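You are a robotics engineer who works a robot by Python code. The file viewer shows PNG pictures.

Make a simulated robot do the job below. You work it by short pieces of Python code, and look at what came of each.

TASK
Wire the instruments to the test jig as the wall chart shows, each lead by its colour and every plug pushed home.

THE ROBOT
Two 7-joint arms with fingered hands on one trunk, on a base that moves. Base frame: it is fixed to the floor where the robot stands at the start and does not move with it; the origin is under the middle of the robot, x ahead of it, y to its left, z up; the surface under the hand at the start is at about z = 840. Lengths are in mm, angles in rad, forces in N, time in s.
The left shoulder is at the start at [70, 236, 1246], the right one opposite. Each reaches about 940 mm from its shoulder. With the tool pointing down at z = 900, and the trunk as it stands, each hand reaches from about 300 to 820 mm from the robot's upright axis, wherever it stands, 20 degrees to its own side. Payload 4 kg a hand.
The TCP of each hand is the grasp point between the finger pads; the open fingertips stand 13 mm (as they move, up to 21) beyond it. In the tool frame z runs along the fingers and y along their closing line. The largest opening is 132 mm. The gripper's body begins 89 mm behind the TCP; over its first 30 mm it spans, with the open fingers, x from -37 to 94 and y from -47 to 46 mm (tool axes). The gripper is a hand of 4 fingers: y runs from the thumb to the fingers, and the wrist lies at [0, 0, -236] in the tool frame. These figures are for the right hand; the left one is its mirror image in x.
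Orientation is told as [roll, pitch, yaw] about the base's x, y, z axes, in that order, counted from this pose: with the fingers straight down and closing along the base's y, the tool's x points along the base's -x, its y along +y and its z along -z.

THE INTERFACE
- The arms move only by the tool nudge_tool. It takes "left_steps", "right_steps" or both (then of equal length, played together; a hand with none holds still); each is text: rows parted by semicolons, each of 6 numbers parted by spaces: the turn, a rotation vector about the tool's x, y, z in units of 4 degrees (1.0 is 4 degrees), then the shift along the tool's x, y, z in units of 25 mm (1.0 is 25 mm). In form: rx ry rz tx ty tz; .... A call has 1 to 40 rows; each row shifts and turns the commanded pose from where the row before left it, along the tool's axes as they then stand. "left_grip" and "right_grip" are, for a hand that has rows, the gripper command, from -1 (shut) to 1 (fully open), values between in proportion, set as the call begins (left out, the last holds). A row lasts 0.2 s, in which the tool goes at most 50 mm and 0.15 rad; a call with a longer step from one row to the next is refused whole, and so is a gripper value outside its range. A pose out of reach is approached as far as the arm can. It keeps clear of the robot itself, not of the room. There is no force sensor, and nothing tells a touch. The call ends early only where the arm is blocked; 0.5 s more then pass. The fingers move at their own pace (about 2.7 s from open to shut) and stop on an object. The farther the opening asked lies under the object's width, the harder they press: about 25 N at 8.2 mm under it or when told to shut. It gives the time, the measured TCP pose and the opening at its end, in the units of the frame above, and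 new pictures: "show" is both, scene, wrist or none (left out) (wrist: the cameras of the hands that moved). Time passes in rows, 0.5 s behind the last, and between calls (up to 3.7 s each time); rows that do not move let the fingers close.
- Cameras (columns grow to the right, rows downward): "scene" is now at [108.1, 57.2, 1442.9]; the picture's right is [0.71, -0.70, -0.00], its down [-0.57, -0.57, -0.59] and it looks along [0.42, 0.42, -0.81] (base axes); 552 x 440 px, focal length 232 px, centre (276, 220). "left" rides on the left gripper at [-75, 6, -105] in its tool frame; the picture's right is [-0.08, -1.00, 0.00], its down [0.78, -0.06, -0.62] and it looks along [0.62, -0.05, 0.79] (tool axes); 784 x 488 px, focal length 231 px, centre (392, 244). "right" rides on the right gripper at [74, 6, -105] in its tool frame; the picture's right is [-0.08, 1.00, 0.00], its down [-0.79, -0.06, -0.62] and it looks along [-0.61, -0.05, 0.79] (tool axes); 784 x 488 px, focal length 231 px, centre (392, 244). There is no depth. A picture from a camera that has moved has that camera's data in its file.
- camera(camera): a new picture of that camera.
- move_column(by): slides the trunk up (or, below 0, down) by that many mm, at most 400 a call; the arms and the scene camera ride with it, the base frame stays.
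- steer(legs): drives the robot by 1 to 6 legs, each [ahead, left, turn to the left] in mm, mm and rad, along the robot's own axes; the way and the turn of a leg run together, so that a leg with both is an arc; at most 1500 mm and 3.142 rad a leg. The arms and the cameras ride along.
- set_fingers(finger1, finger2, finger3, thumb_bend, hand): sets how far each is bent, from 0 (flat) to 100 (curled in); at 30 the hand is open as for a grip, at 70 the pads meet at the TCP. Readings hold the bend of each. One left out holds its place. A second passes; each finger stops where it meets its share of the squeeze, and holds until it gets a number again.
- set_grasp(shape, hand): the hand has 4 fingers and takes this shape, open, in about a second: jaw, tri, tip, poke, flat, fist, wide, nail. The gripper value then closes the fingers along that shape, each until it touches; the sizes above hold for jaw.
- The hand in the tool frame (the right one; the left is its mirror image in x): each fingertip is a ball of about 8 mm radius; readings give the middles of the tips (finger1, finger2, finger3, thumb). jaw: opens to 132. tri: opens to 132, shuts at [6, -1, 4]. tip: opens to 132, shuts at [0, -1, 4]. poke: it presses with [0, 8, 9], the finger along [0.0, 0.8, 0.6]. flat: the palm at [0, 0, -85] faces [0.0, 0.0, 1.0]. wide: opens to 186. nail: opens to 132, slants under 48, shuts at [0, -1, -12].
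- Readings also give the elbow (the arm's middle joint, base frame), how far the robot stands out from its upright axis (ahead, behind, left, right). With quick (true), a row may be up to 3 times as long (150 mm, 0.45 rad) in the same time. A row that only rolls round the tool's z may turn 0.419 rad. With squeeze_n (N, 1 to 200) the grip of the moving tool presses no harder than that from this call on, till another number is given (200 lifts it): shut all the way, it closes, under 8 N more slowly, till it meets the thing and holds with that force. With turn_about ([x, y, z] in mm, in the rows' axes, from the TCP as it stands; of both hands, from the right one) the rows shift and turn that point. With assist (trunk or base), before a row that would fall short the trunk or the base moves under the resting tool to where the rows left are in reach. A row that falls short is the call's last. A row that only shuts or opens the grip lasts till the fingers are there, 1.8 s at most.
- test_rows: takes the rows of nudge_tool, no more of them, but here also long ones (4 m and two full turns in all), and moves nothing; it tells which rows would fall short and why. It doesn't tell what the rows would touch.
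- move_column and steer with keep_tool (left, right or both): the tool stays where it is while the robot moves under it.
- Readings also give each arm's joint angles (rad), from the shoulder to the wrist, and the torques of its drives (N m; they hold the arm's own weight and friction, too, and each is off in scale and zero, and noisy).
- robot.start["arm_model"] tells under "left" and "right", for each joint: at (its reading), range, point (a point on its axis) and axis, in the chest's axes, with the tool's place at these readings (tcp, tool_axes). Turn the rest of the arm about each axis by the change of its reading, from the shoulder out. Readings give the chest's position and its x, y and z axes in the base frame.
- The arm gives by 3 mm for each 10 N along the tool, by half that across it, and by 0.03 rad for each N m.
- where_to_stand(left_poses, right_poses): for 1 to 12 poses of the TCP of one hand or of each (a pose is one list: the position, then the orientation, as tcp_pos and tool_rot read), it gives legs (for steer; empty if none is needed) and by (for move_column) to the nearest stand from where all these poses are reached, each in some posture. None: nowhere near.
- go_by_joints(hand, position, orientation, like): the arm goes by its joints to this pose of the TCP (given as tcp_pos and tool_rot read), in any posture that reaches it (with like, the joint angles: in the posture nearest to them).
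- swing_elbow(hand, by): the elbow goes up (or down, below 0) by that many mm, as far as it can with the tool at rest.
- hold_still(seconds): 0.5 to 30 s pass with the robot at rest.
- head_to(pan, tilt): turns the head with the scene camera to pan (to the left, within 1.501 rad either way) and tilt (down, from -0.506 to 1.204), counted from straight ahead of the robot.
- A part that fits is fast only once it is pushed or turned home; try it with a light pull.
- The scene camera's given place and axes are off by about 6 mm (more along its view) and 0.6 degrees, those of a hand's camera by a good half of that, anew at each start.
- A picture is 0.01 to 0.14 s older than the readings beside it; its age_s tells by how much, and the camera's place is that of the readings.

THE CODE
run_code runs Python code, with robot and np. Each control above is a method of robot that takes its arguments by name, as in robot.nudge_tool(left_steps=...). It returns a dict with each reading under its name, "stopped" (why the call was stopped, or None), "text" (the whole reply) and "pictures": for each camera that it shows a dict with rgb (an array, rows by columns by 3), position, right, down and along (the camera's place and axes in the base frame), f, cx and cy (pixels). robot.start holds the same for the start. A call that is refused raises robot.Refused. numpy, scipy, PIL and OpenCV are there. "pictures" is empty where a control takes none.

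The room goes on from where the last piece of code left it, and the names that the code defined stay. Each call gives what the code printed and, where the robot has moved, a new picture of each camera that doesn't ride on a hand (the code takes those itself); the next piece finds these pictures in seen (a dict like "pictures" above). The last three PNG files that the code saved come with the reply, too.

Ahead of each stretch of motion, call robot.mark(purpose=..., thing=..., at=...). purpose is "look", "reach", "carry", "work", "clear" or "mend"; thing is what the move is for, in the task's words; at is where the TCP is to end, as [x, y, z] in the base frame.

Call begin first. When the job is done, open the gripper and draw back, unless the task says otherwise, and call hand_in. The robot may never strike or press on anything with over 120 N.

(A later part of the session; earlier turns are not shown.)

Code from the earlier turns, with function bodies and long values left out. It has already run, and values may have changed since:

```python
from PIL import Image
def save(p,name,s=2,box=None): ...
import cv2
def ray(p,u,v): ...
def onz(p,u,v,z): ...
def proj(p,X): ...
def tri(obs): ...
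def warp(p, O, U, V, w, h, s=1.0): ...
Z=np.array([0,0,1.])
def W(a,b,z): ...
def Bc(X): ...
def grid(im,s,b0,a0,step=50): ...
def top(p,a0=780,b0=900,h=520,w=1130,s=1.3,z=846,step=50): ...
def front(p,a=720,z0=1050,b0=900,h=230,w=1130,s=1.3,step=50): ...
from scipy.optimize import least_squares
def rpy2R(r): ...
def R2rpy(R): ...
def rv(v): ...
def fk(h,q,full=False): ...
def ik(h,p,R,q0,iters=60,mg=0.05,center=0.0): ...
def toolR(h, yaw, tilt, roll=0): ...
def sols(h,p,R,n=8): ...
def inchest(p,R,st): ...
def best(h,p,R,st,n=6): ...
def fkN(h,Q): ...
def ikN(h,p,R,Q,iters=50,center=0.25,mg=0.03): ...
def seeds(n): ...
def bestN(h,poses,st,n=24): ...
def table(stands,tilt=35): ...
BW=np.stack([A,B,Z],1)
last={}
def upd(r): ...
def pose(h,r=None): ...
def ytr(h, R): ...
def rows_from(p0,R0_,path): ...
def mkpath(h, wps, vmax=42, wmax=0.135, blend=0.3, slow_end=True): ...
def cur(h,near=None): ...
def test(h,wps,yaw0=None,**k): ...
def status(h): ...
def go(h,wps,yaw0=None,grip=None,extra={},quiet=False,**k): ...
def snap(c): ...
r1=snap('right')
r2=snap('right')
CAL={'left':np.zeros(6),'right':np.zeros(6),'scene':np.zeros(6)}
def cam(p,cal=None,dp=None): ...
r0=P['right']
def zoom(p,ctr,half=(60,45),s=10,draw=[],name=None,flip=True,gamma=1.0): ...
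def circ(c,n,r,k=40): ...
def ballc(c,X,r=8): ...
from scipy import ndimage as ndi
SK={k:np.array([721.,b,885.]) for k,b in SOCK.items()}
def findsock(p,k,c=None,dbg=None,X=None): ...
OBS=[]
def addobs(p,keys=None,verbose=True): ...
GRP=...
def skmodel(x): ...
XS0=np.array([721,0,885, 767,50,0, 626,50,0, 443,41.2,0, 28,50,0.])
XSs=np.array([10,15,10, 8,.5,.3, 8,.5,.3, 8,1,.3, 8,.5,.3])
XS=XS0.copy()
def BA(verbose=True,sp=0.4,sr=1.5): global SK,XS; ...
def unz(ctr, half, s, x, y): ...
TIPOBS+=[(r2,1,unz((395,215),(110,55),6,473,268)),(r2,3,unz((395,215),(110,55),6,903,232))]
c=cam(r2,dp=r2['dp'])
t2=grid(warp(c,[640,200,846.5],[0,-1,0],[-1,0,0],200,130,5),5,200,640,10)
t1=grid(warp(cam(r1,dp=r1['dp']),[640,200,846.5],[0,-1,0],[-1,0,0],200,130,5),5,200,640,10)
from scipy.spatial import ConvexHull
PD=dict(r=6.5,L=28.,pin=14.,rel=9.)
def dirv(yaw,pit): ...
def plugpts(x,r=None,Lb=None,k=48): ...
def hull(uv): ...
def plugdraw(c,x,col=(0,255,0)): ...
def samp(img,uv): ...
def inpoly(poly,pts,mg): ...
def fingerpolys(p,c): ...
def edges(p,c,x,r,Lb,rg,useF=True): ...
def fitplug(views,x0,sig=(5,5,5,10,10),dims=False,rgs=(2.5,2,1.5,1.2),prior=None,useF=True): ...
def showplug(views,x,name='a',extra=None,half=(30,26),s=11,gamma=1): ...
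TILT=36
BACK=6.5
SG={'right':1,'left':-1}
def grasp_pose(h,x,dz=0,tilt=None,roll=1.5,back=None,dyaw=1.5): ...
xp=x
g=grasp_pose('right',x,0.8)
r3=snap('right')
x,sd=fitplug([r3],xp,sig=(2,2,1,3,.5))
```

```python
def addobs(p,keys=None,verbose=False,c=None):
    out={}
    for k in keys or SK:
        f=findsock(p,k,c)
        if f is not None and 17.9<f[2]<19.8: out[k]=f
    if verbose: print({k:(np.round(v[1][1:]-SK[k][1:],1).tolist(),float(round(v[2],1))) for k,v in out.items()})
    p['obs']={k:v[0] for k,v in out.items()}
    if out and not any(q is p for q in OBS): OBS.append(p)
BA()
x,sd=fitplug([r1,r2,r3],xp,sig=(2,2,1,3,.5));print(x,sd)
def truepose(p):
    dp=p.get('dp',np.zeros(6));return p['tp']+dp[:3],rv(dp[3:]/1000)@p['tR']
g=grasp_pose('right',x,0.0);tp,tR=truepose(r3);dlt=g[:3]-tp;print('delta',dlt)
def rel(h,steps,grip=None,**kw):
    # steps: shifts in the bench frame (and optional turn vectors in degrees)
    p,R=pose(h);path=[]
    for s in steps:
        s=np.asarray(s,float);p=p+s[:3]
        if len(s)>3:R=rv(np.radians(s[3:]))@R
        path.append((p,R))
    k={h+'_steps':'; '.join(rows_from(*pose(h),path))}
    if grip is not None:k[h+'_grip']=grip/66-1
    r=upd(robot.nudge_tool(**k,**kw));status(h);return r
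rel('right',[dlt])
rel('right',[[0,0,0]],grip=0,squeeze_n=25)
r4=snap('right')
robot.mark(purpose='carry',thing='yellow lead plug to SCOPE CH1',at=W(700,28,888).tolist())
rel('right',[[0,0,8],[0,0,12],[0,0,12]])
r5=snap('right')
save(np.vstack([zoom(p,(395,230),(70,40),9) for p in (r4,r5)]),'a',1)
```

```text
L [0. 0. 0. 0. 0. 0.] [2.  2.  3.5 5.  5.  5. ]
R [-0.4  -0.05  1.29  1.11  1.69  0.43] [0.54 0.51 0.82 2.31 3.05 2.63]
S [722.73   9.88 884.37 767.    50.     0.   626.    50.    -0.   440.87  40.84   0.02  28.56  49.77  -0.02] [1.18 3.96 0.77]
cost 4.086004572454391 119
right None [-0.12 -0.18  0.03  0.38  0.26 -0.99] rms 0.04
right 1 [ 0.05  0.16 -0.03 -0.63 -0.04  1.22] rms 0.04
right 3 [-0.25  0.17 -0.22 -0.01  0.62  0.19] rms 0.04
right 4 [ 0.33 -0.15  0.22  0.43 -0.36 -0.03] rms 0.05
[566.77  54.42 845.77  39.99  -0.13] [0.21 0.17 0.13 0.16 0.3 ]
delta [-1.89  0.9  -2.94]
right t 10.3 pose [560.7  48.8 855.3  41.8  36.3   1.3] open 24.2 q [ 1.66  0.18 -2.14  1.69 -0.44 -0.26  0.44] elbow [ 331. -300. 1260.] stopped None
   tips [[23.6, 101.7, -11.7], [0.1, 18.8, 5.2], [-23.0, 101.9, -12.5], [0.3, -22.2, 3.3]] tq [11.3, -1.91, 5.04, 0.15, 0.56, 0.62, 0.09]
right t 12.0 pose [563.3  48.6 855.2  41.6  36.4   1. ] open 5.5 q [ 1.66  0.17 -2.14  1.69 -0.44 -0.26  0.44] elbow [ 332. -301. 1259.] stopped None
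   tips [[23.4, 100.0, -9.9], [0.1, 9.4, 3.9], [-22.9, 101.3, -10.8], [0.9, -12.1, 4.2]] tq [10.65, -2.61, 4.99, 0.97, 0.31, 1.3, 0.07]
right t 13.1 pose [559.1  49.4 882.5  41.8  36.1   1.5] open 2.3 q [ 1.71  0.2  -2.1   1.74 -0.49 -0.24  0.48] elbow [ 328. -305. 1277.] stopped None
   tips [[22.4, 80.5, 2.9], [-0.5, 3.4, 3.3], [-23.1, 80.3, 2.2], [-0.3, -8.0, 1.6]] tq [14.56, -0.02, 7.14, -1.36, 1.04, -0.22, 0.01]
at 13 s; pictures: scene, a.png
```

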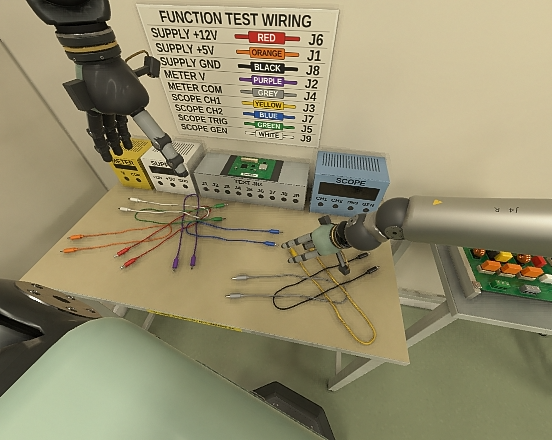

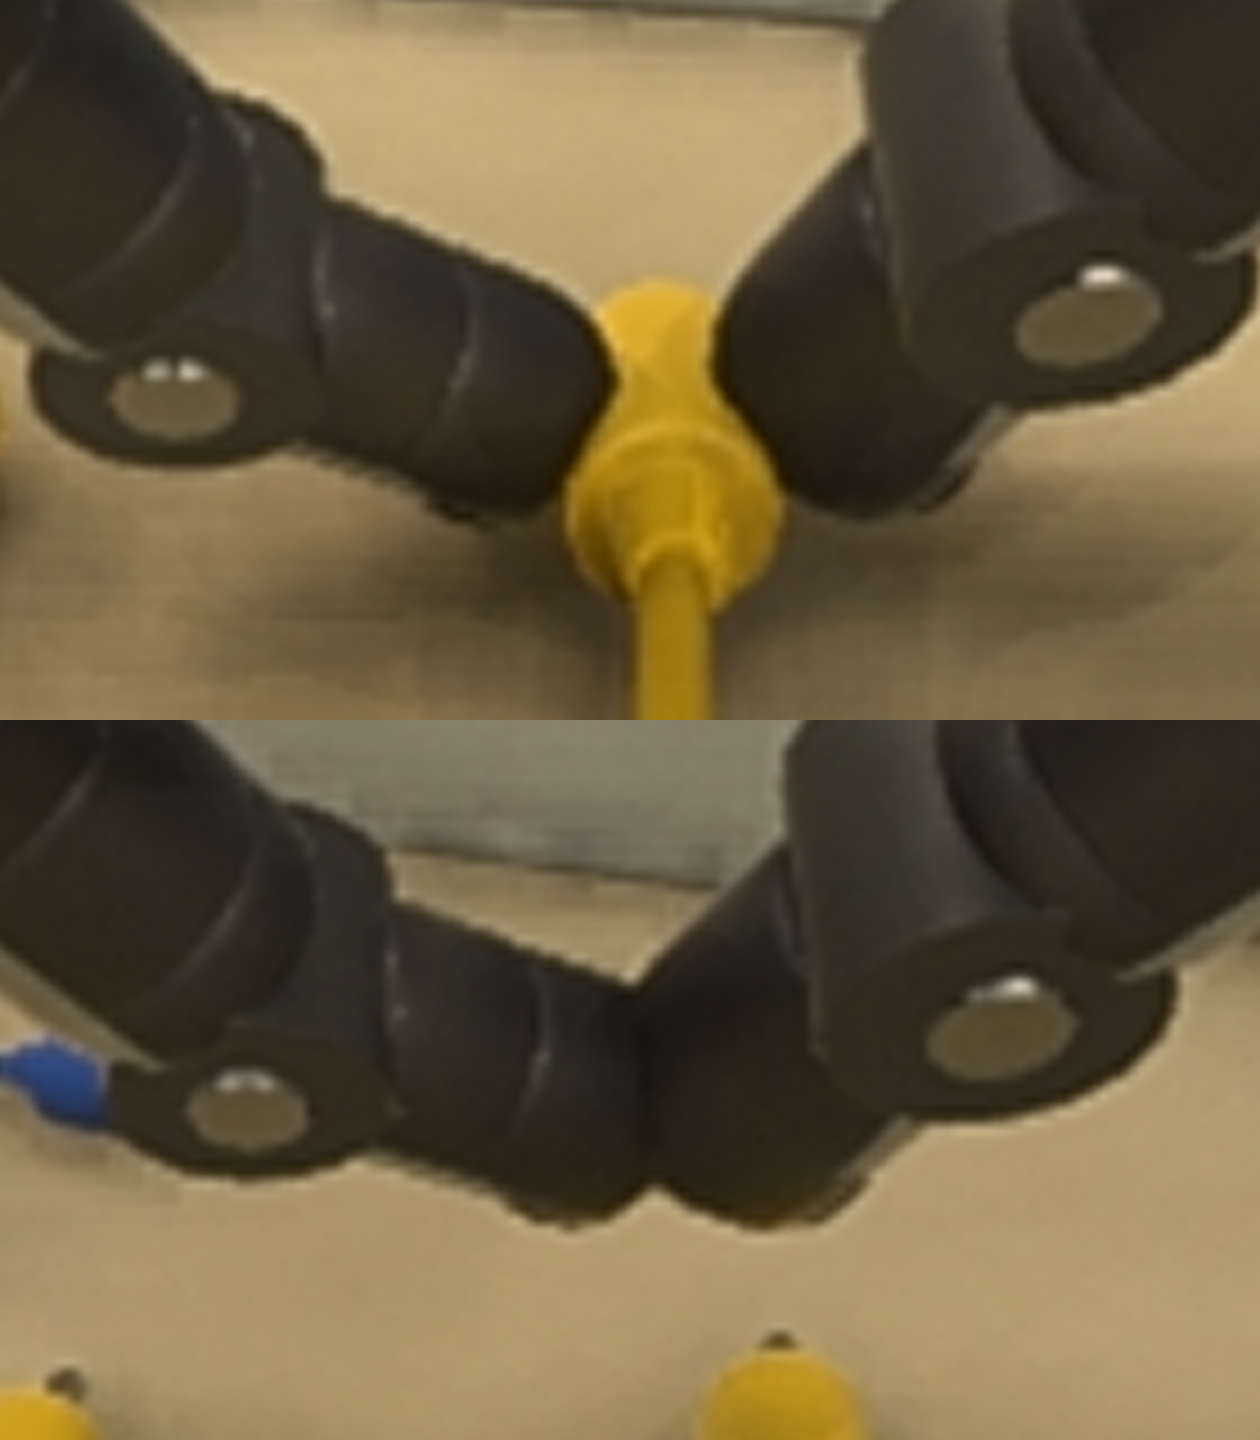

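```python
def wrench(h,q,dtau,hd=None):
    t,R,pts,axs=fk(h,np.array(q),True)
    Rch=BW.T@np.array(last['chest axes']).T
    J=np.vstack([np.cross(axs,t-pts).T/1000,axs.T])
    w=np.array([.3,.3,.2,.2,.06,.06,.04])
    F=np.linalg.lstsq(J.T/w[:,None],-np.array(dtau)/w,rcond=None)[0]
    return Rch@F[:3],Rch@F[3:],J.T@F+dtau
q=[1.66,0.18,-2.14,1.69,-0.44,-0.26,0.44]
t_free=np.array([14.61,0.37,6.56,-0.52,0.84,-0.22,0.04])
print(wrench('right',q,np.array([11.3,-1.91,5.04,0.15,0.56,0.62,0.09])-t_free))
print(wrench('right',q,np.array([10.65,-2.61,4.99,0.97,0.31,1.3,0.07])-t_free))
for p in (r4,r5): addobs(p)
BA(False)
x,sd=fitplug([r5],xp,sig=(3,3,.3,5,.3));print(x,sd)
print(last['right_bend'],last['right_shape'])
showplug([r5],x)
save(r5['rgb'][::-1,::-1],'b',2)
```

```text
(array([-2.75, -4.64,  7.32]), array([ 0.24, -0.61, -0.11]), array([ 0.17, -0.11, -0.11,  0.01,  0.01,  0.  ,  0.  ]))
(array([-2.37, -5.47,  6.96]), array([ 0.53, -1.25, -0.3 ]), array([ 0.12, -0.08, -0.08,  0.  ,  0.01,  0.  ,  0.  ]))
[567.47  52.24 846.08  31.42   0.03] [0.5  0.4  0.28 0.76 0.29]
[25.0, 72.0, 25.0, 70.0] tip
at 13 s; pictures: a.png, b.png
```

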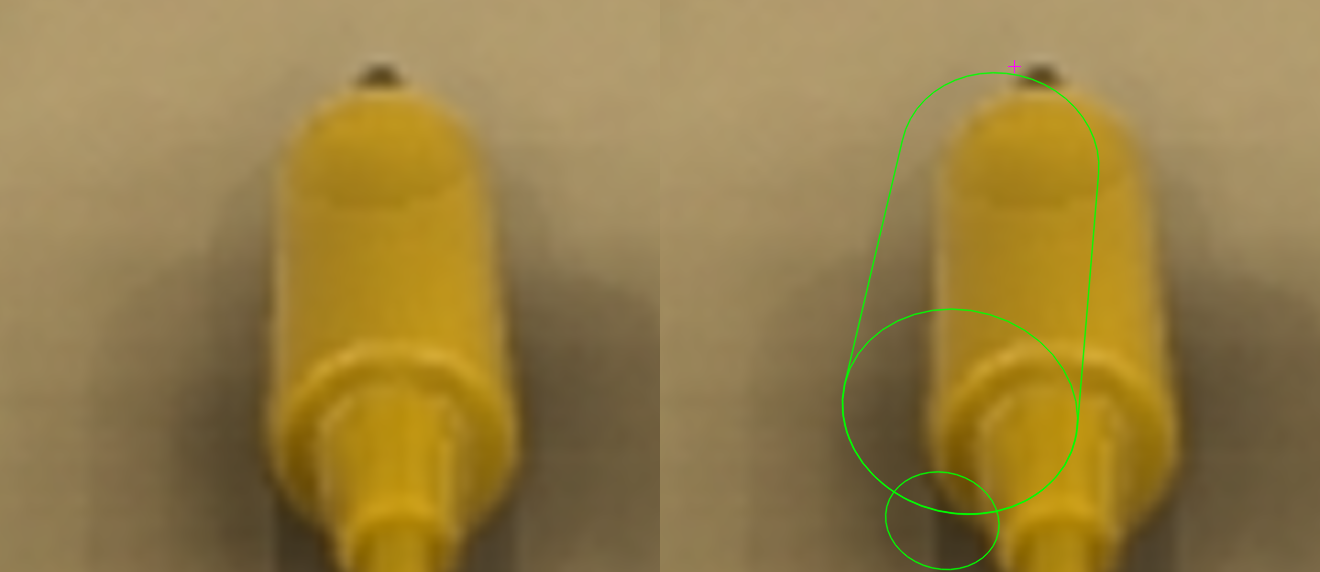

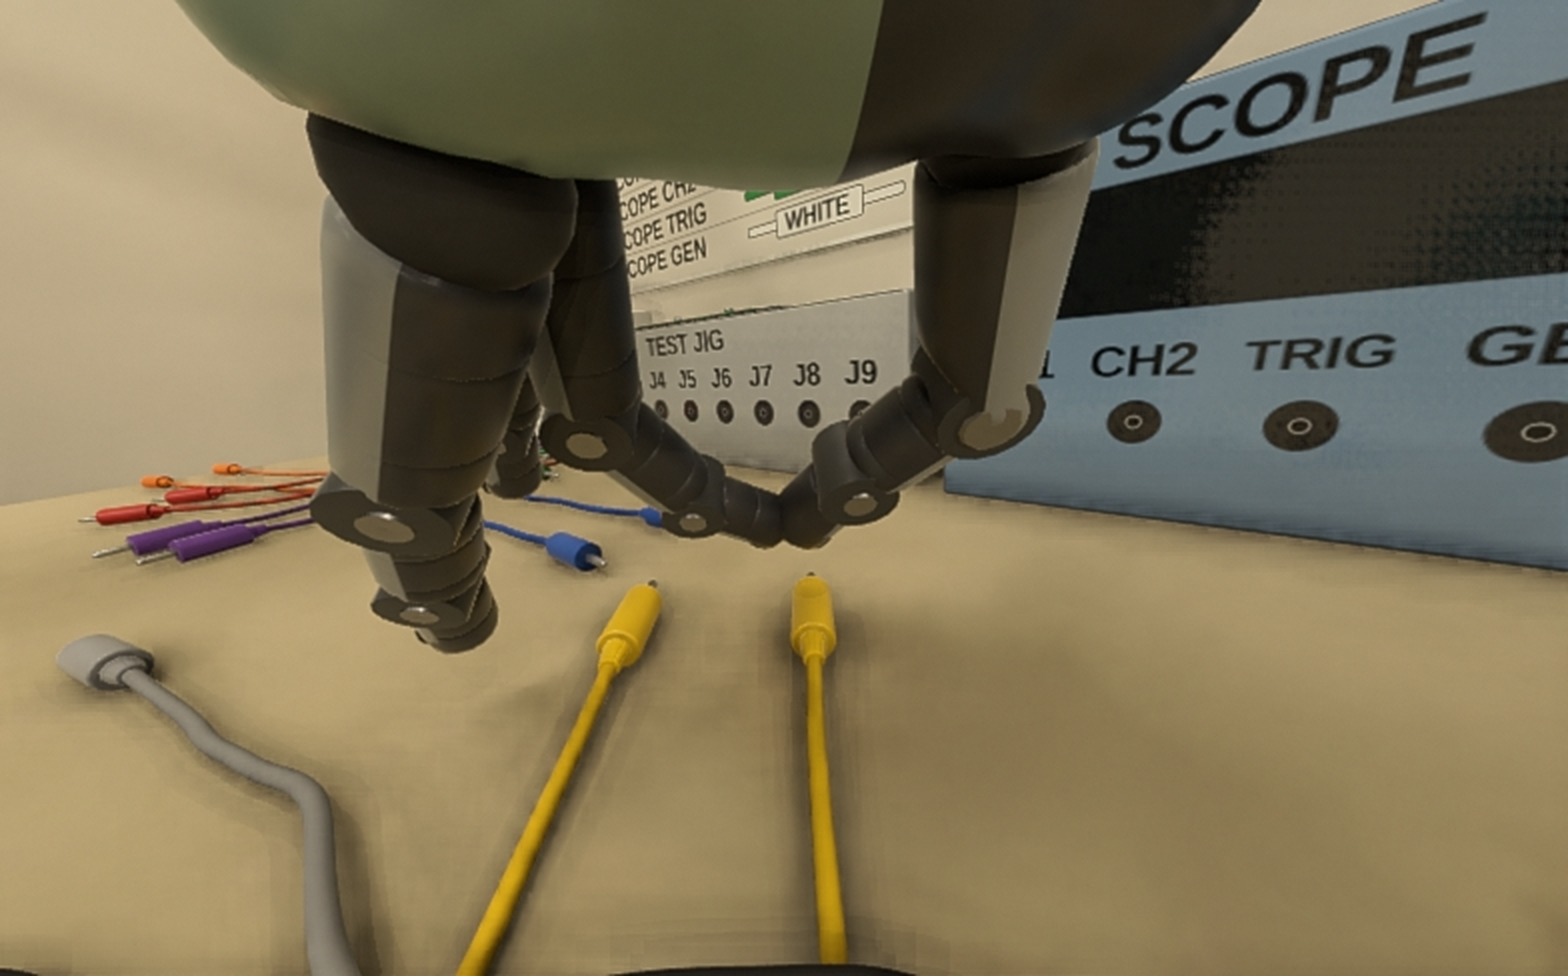

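```python
robot.mark(purpose='mend',thing='yellow lead plug',at=W(*g[:3]).tolist())
upd(robot.set_grasp(shape='nail',hand='right'));status('right')
c0=cur('right')
go('right',[np.r_[c0[:2],c0[2]-5,42,25,1.5]],grip=22)
upd(robot.hold_still(seconds=1.0));status('right');print(last['right_bend'])
r6=snap('right');c=cam(r6)
tips=r6['tp']+r6['tips']@r6['tR'].T
zoom(r6,(410,250),(130,80),5,[(ballc(c,t),(0,255,0)) for t in tips],'a',gamma=0.7)
```

```text
right t 14.0 pose [559.2  49.3 882.2  41.8  36.1   1.5] open 131.6 q [ 1.71  0.2  -2.1   1.74 -0.49 -0.24  0.48] elbow [ 328. -305. 1277.] stopped None
   tips [[23.7, 102.7, -10.4], [-0.2, 71.7, 6.1], [-23.6, 103.1, -11.1], [0.2, -69.8, 6.5]] tq [14.56, 0.34, 7.51, -1.05, 1.02, -0.27, 0.06]
right t 14.9 pose [559.3  49.1 878.5  41.7  24.7   1.4] open 100.8 q [ 1.75  0.07 -2.08  1.6  -0.69 -0.04  0.56] elbow [ 340. -265. 1293.] stopped None
   tips [[22.9, 101.8, -12.7], [0.1, 53.1, 6.2], [-23.6, 103.1, -11.1], [0.0, -58.8, 4.3]] tq [15.16, 1.68, 6.97, -1.57, 0.79, -0.3, 0.03]
right t 16.0 pose [559.   49.1 878.7  41.7  24.8   1.6] open 43.3 q [ 1.74  0.07 -2.08  1.6  -0.69 -0.05  0.56] elbow [ 340. -265. 1293.] stopped None
   tips [[22.9, 101.8, -12.7], [0.1, 23.9, -10.8], [-23.6, 103.1, -11.1], [-0.4, -32.6, -11.0]] tq [14.92, 0.8, 7.07, -2.02, 0.68, -0.23, 0.1]
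[1.0, 66.0, 1.0, 42.0]
at 16 s; pictures: scene, a.png
```

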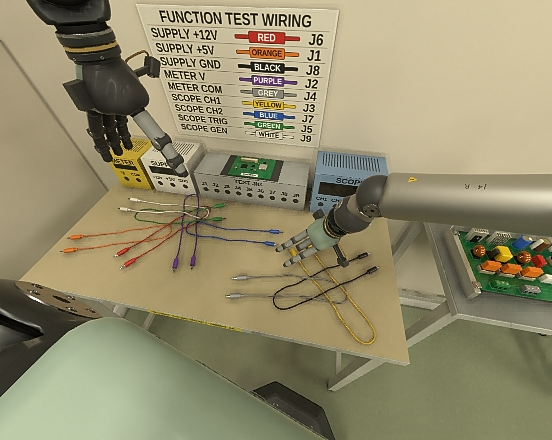

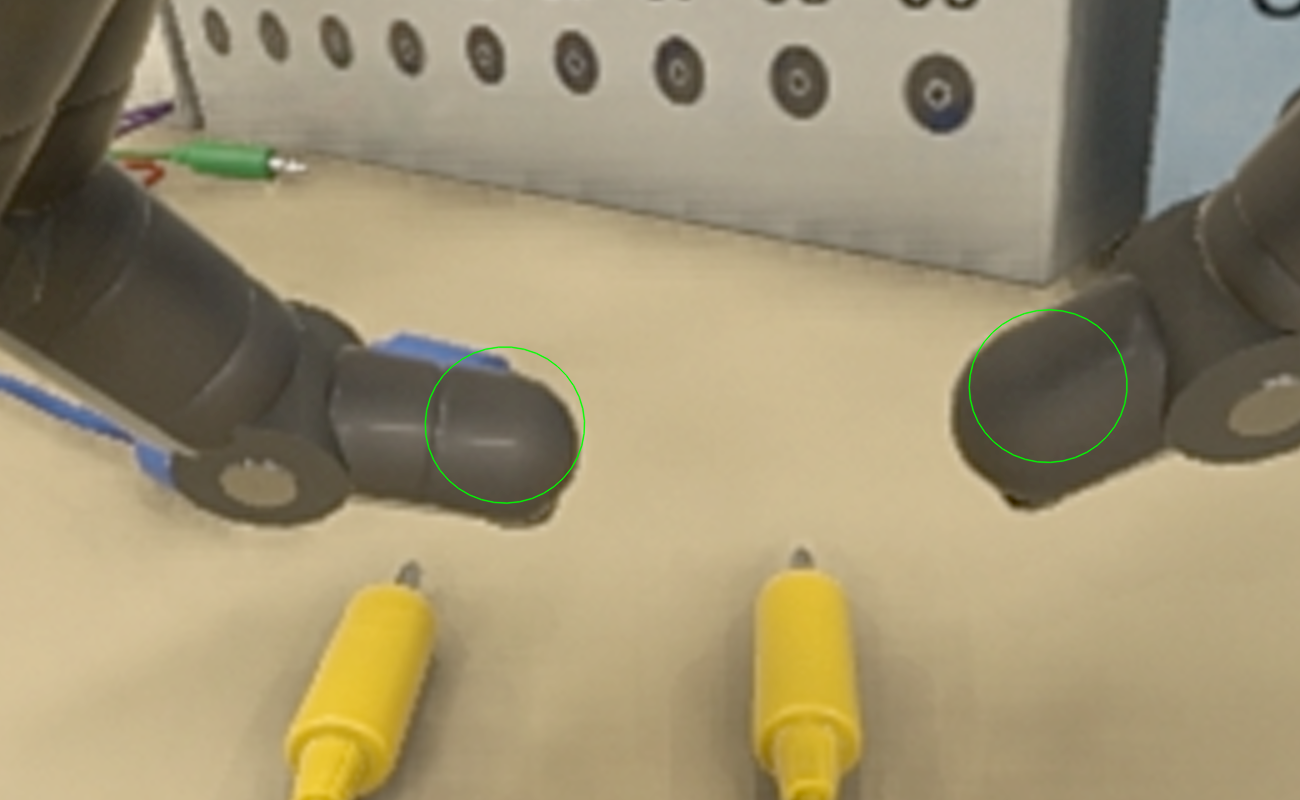

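```python
upd(robot.hold_still(seconds=0.5));status('right');print(last['right_bend'])
r6=snap('right');c=cam(r6)
tips=r6['tp']+r6['tips']@r6['tR'].T
zoom(r6,(400,255),(85,55),8,[(ballc(c,t),(0,255,0)) for t in tips],'a',gamma=0.7)
save(r6['rgb'][::-1,::-1],'b',2)
```

```text
right t 16.6 pose [559.   49.1 878.7  41.7  24.8   1.6] open 25.0 q [ 1.74  0.07 -2.08  1.6  -0.69 -0.05  0.56] elbow [ 340. -265. 1293.] stopped None
   tips [[22.9, 101.8, -12.7], [-0.4, 18.9, -10.9], [-23.6, 103.1, -11.1], [-0.1, -22.5, -11.8]] tq [14.77, 0.89, 7.13, -1.49, 0.71, -0.19, 0.05]
[1.0, 69.0, 1.0, 51.0]
at 17 s; pictures: scene, a.png, b.png
```

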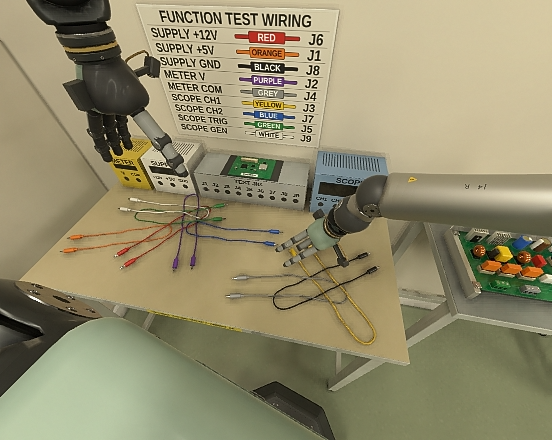

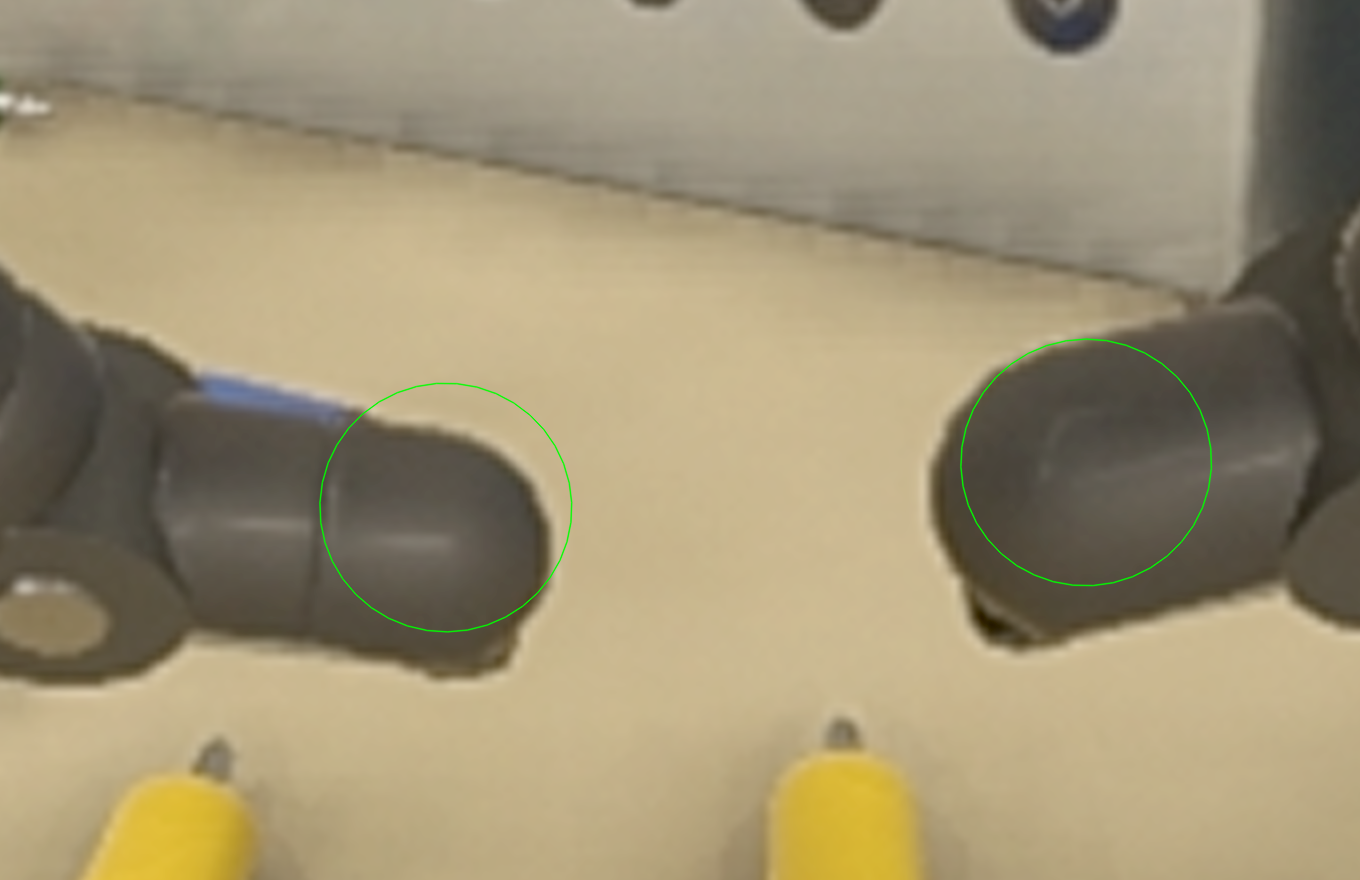

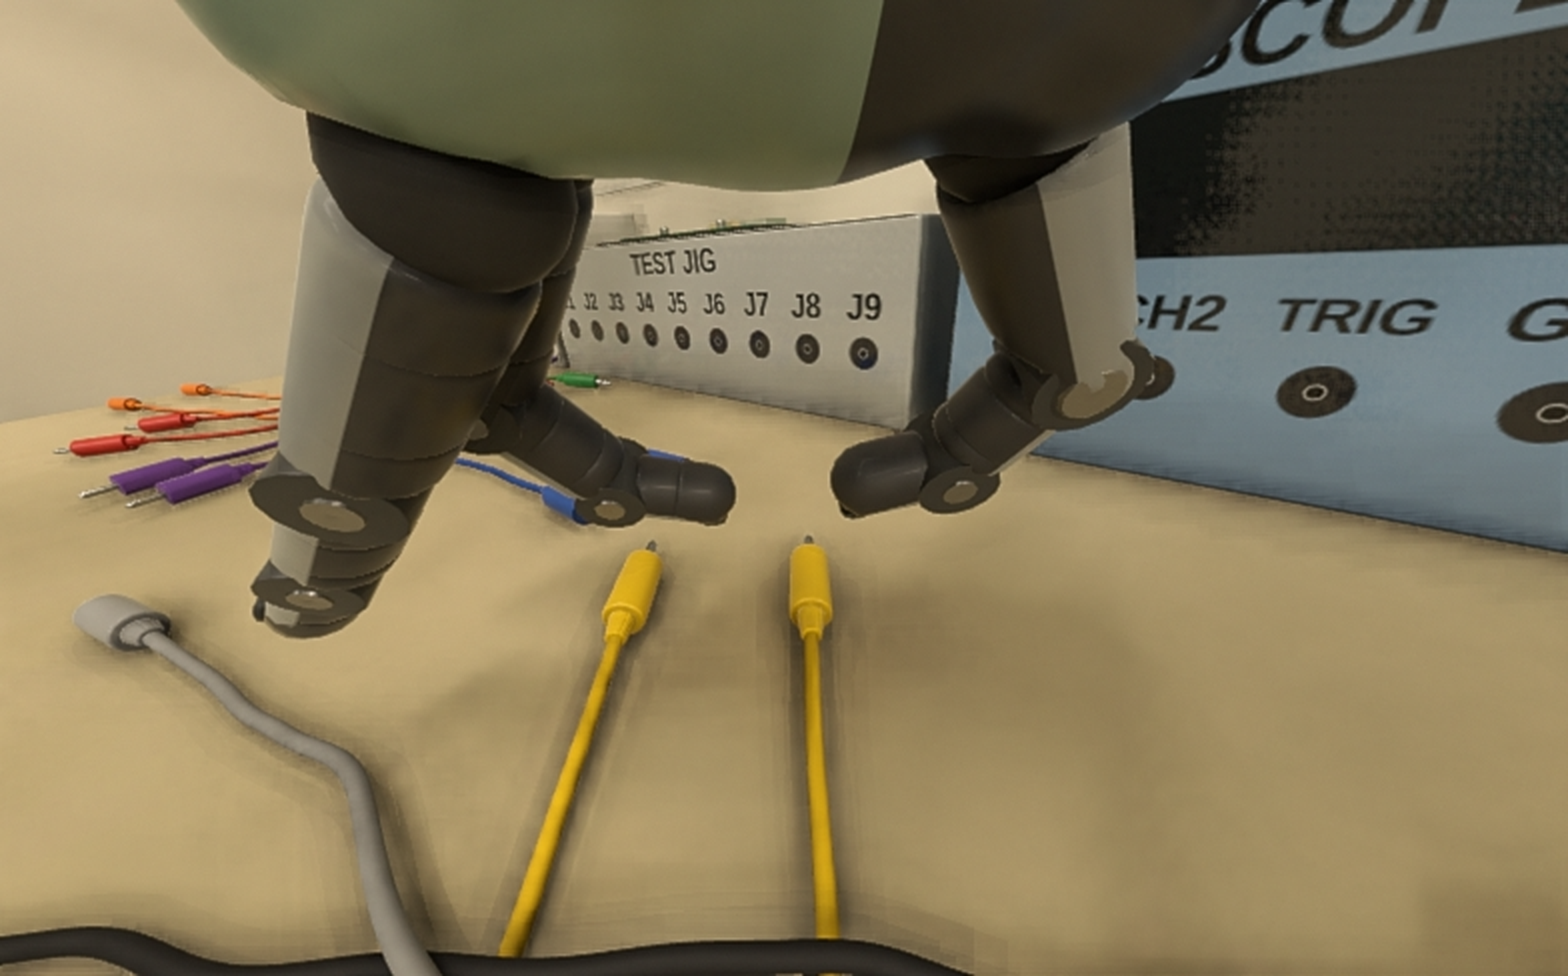

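```python
addobs(r6);BA(False)
x,sd=fitplug([r5,r6],[566.5,51.5,845.8,40,0],sig=(3,3,.3,5,.3),rgs=(4,3,2,1.5,1.2));print(x,sd)
showplug([r6],x,'b')
xp=x
upd(robot.set_grasp(shape='tip',hand='right'))
g=grasp_pose('right',x,1.7,tilt=33);print(g)
robot.mark(purpose='mend',thing='yellow lead plug',at=W(*g[:3]).tolist())
rel('right',[[0,0,0]],grip=22,squeeze_n=25)
go('right',[g+[0,0,14,0,0,0],g],vmax=8)
r7=snap('right')
zoom(r7,(395,230),(70,40),9,name='a');
```

```text
[566.75  47.15 846.34  36.62   0.04] [0.21 0.16 0.18 0.14 0.25]
[559.2   42.46 855.04  38.12  33.     1.5 ]
right t 20.4 pose [559.   49.1 878.7  41.7  24.8   1.6] open 22.5 q [ 1.74  0.07 -2.08  1.6  -0.69 -0.05  0.56] elbow [ 340. -265. 1293.] stopped None
   tips [[22.3, 103.5, -11.8], [-0.1, 16.3, 4.6], [-23.5, 100.8, -10.7], [0.1, -22.6, 2.6]] tq [15.2, 0.62, 7.01, -1.47, 0.74, -0.19, 0.05]
right t 21.8 pose [559.   42.  856.2  38.2  33.1   1.3] open 22.2 q [ 1.68  0.15 -2.12  1.69 -0.52 -0.26  0.54] elbow [ 335. -293. 1265.] stopped None
   tips [[22.3, 103.5, -11.8], [0.2, 18.4, 4.5], [-22.8, 103.4, -11.3], [0.6, -21.5, 3.2]] tq [14.11, 0.47, 7.01, -0.73, 0.75, -0.18, 0.12]
at 22 s; pictures: scene, b.png, a.png
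```

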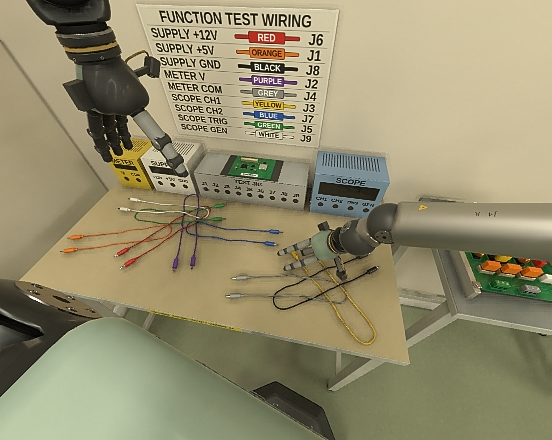

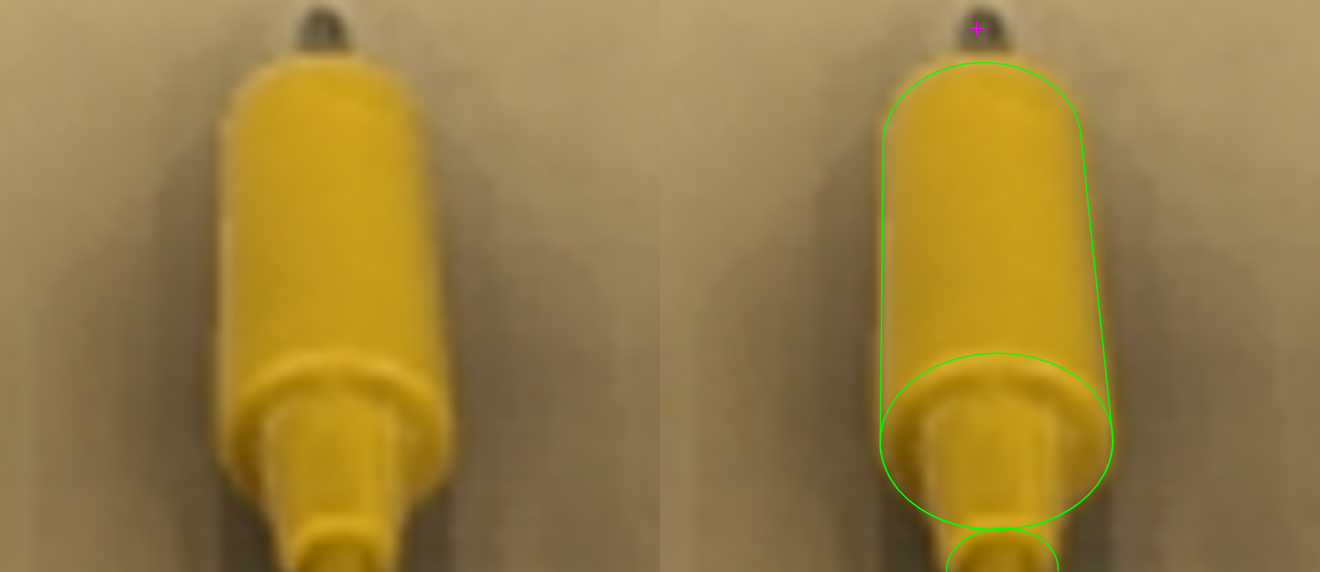

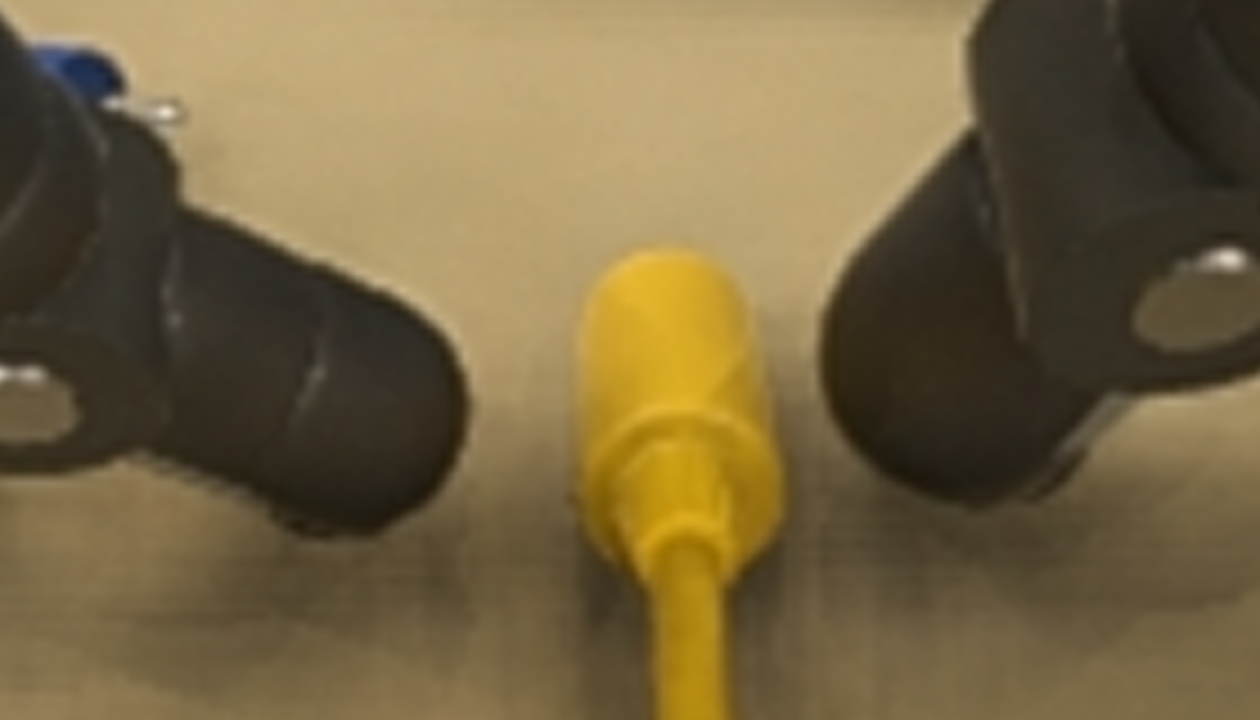

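```python
d=dirv(38,0)
rel('right',[np.r_[[0.3,-0.4,-2.0],d*0.8]])
r8a=snap('right')
rel('right',[[0,0,0]],grip=0,squeeze_n=5)
r8=snap('right');print(last['right_bend'])
save(np.vstack([zoom(p,(395,230),(70,40),9) for p in (r8a,r8)]),'a',1)
```

```text
right t 22.3 pose [559.3  42.2 856.4  38.3  33.1   2.1] open 22.6 q [ 1.67  0.16 -2.12  1.69 -0.52 -0.25  0.54] elbow [ 333. -300. 1267.] stopped None
   tips [[22.3, 103.5, -11.8], [0.2, 18.4, 4.5], [-22.8, 103.4, -11.3], [-0.1, -20.1, 3.0]] tq [12.43, -0.27, 5.45, -0.62, 0.17, 0.31, 0.13]
right t 23.8 pose [560.5  39.9 856.3  38.1  33.2   1.9] open 7.4 q [ 1.67  0.16 -2.12  1.68 -0.52 -0.25  0.54] elbow [ 333. -300. 1267.] stopped None
   tips [[22.6, 100.9, -11.1], [0.4, 10.2, 4.2], [-23.5, 100.7, -11.2], [0.4, -13.8, 3.5]] tq [11.83, -1.58, 5.84, 0.2, 0.7, 0.87, 0.08]
[3.0, 69.0, 2.0, 68.0]
at 24 s; pictures: scene, a.png
```

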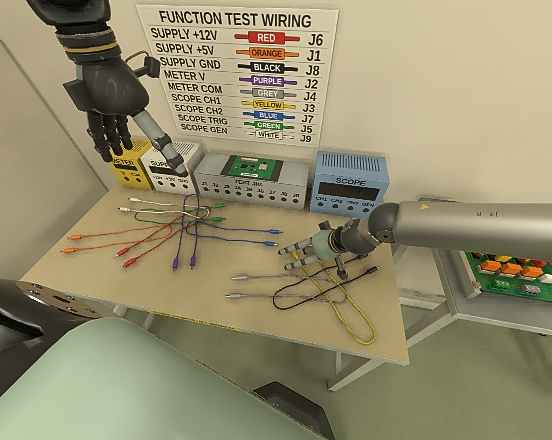

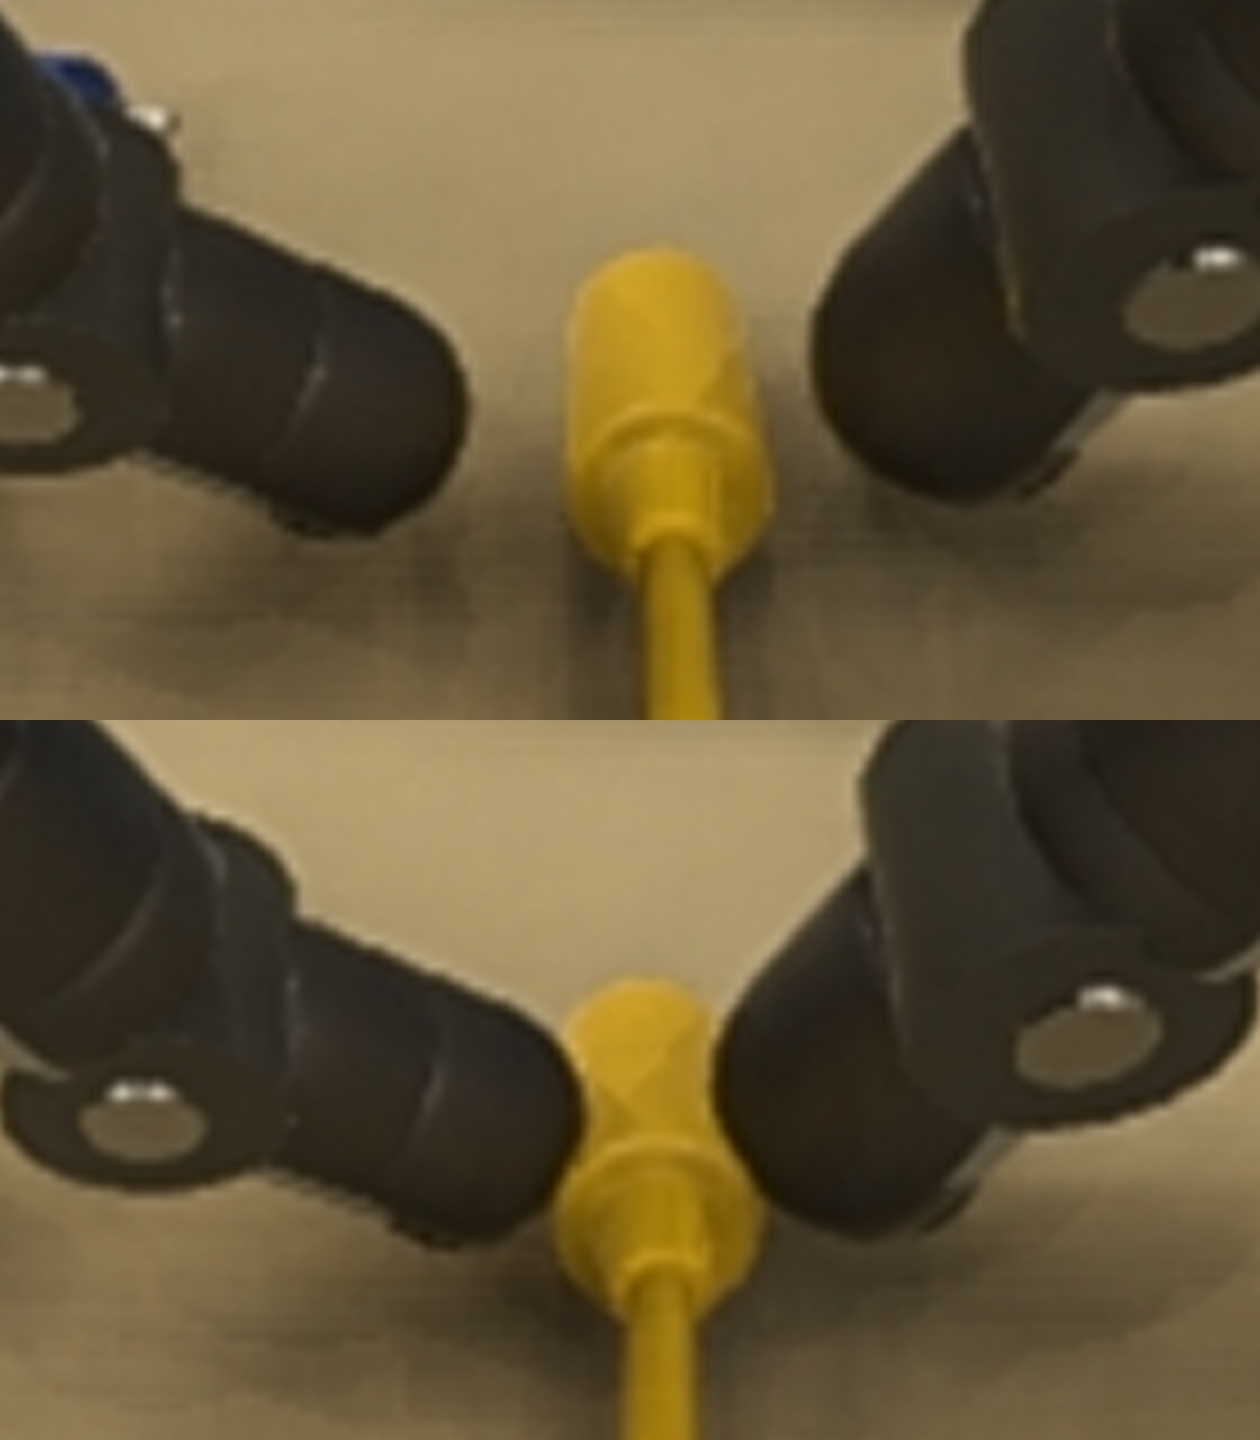

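```python
robot.mark(purpose='carry',thing='yellow lead plug to SCOPE CH1',at=W(700,28,888).tolist())
rel('right',[[0,0,6],[0,0,8],[0,0,8]])
r9=snap('right');print(last['right_bend'])
zoom(r9,(395,220),(70,50),9,name='a');
```

```text
right t 24.9 pose [560.4  41.8 876.   38.3  33.    2.2] open 6.3 q [ 1.71  0.17 -2.09  1.71 -0.56 -0.22  0.56] elbow [ 330. -298. 1280.] stopped None
   tips [[23.0, 91.1, -2.7], [-0.6, 10.8, 4.8], [-23.1, 91.7, -2.9], [0.1, -13.0, 3.7]] tq [14.77, 0.23, 7.29, -1.22, 1.01, -0.19, 0.05]
[14.0, 68.0, 12.0, 68.0]
at 25 s; pictures: scene, a.png
```

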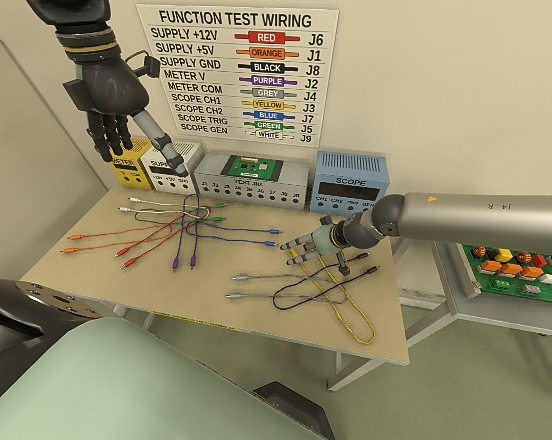

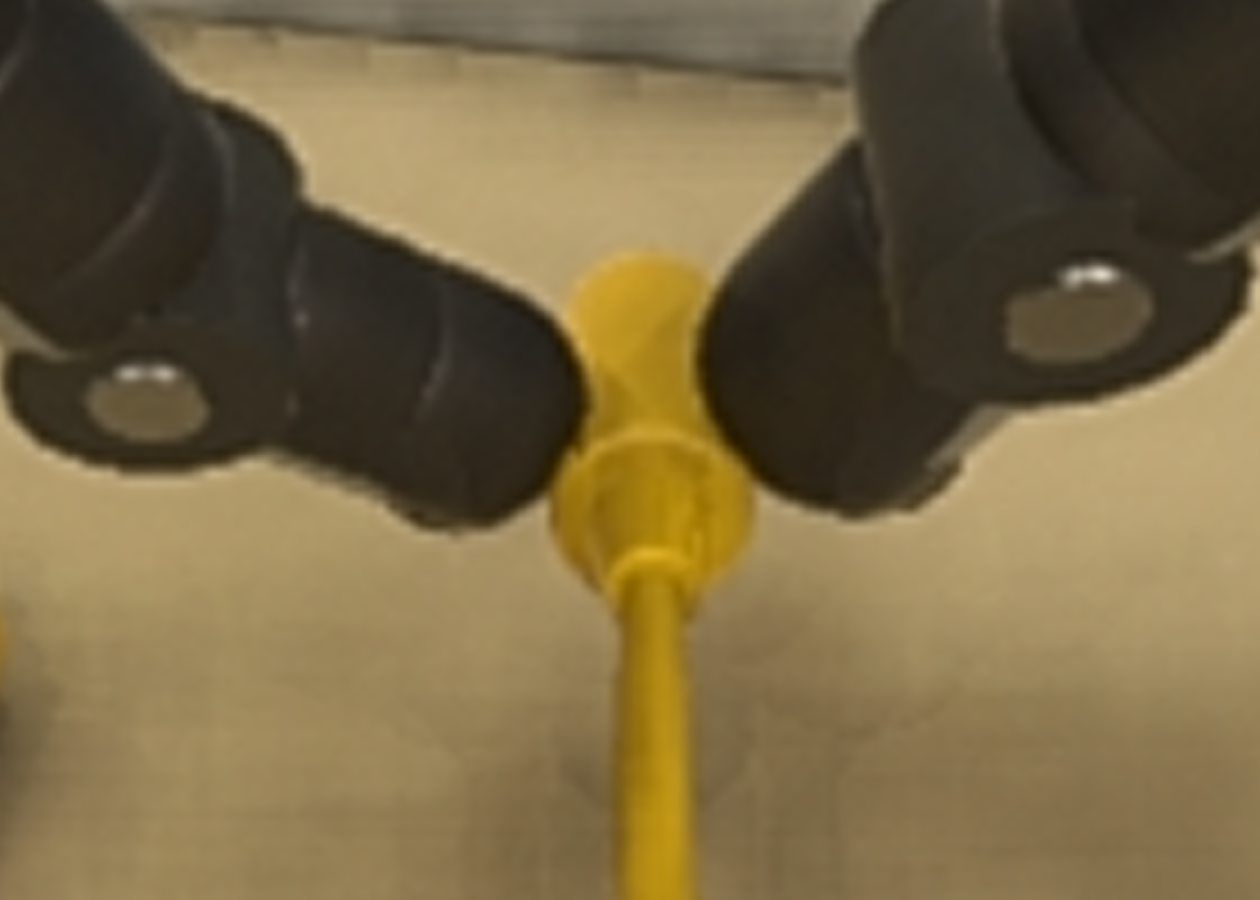

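```python
for p in (r7,r8a,r8,r9): addobs(p)
BA()
def to_tool(p,x):
    tp,tR=truepose(p);return tR.T@(np.array(x[:3])-tp),tR.T@dirv(x[3],x[4])
def from_tool(tp,tR,ih):
    c=tp+tR@ih[0];d=tR@ih[1];return np.r_[c,np.degrees(np.arctan2(d[1],d[0])),np.degrees(np.arcsin(d[2]))]
x7,sd=fitplug([r6,r7,r8a],xp,sig=(2,2,.5,3,.3));print(x7,sd)
x8,sd=fitplug([r8],x7,sig=(1,1,.3,3,.3));print(x8,sd,to_tool(r8,x8))
x9p=from_tool(*truepose(r9),to_tool(r8,x8))
x9,sd=fitplug([r9],x9p,sig=(.7,.7,.7,4,4));print(x9p,x9,sd,to_tool(r9,x9))
showplug([r8],x8,'a',half=(32,28),s=10);showplug([r9],x9,'b',half=(32,28),s=10)
```

```text
L [0. 0. 0. 0. 0. 0.] [2.  2.  3.5 5.  5.  5. ]
R [-0.41  0.13  0.89  1.8   1.45  0.04] [0.5  0.47 0.71 1.86 2.72 2.3 ]
S [722.76   9.76 884.04 767.    50.     0.   621.32  50.     0.01 441.4   40.88   0.02  28.55  49.83  -0.03] [0.94 3.37 0.59]
cost 32.13058064965074 277
right 6 [-0.33  0.01  0.13  0.85 -0.3   1.13] rms 0.05
right 8 [ 0.25  0.56  0.18 -0.65 -0.37  1.41] rms 0.04
right 9 [-0.29  1.18 -0.35 -0.74  0.64  0.22] rms 0.22
right 10 [-0.59 -1.42 -0.12  0.13  0.09 -0.42] rms 0.06
right 11 [ 0.    0.08  0.38  0.37 -0.8  -0.04] rms 0.04
right 12 [ 0.69 -0.55  0.07 -0.41 -0.1  -1.29] rms 0.05
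[566.88  47.38 846.1   36.68   0.23] [0.19 0.14 0.13 0.12 0.22]
[566.88  45.6  846.08  36.86   0.27] [0.37 0.26 0.22 0.48 0.27] (array([-1.27,  0.15, 13.52]), array([-0.84, -0.02,  0.54]))
[567.41  46.92 865.43  36.98  -0.02] [566.55  47.22 865.95  34.83   1.92] [0.46 0.35 0.28 0.51 0.6 ] (array([-1.13,  0.94, 12.85]), array([-0.86, -0.06,  0.51]))
at 25 s; pictures: a.png, b.png
```

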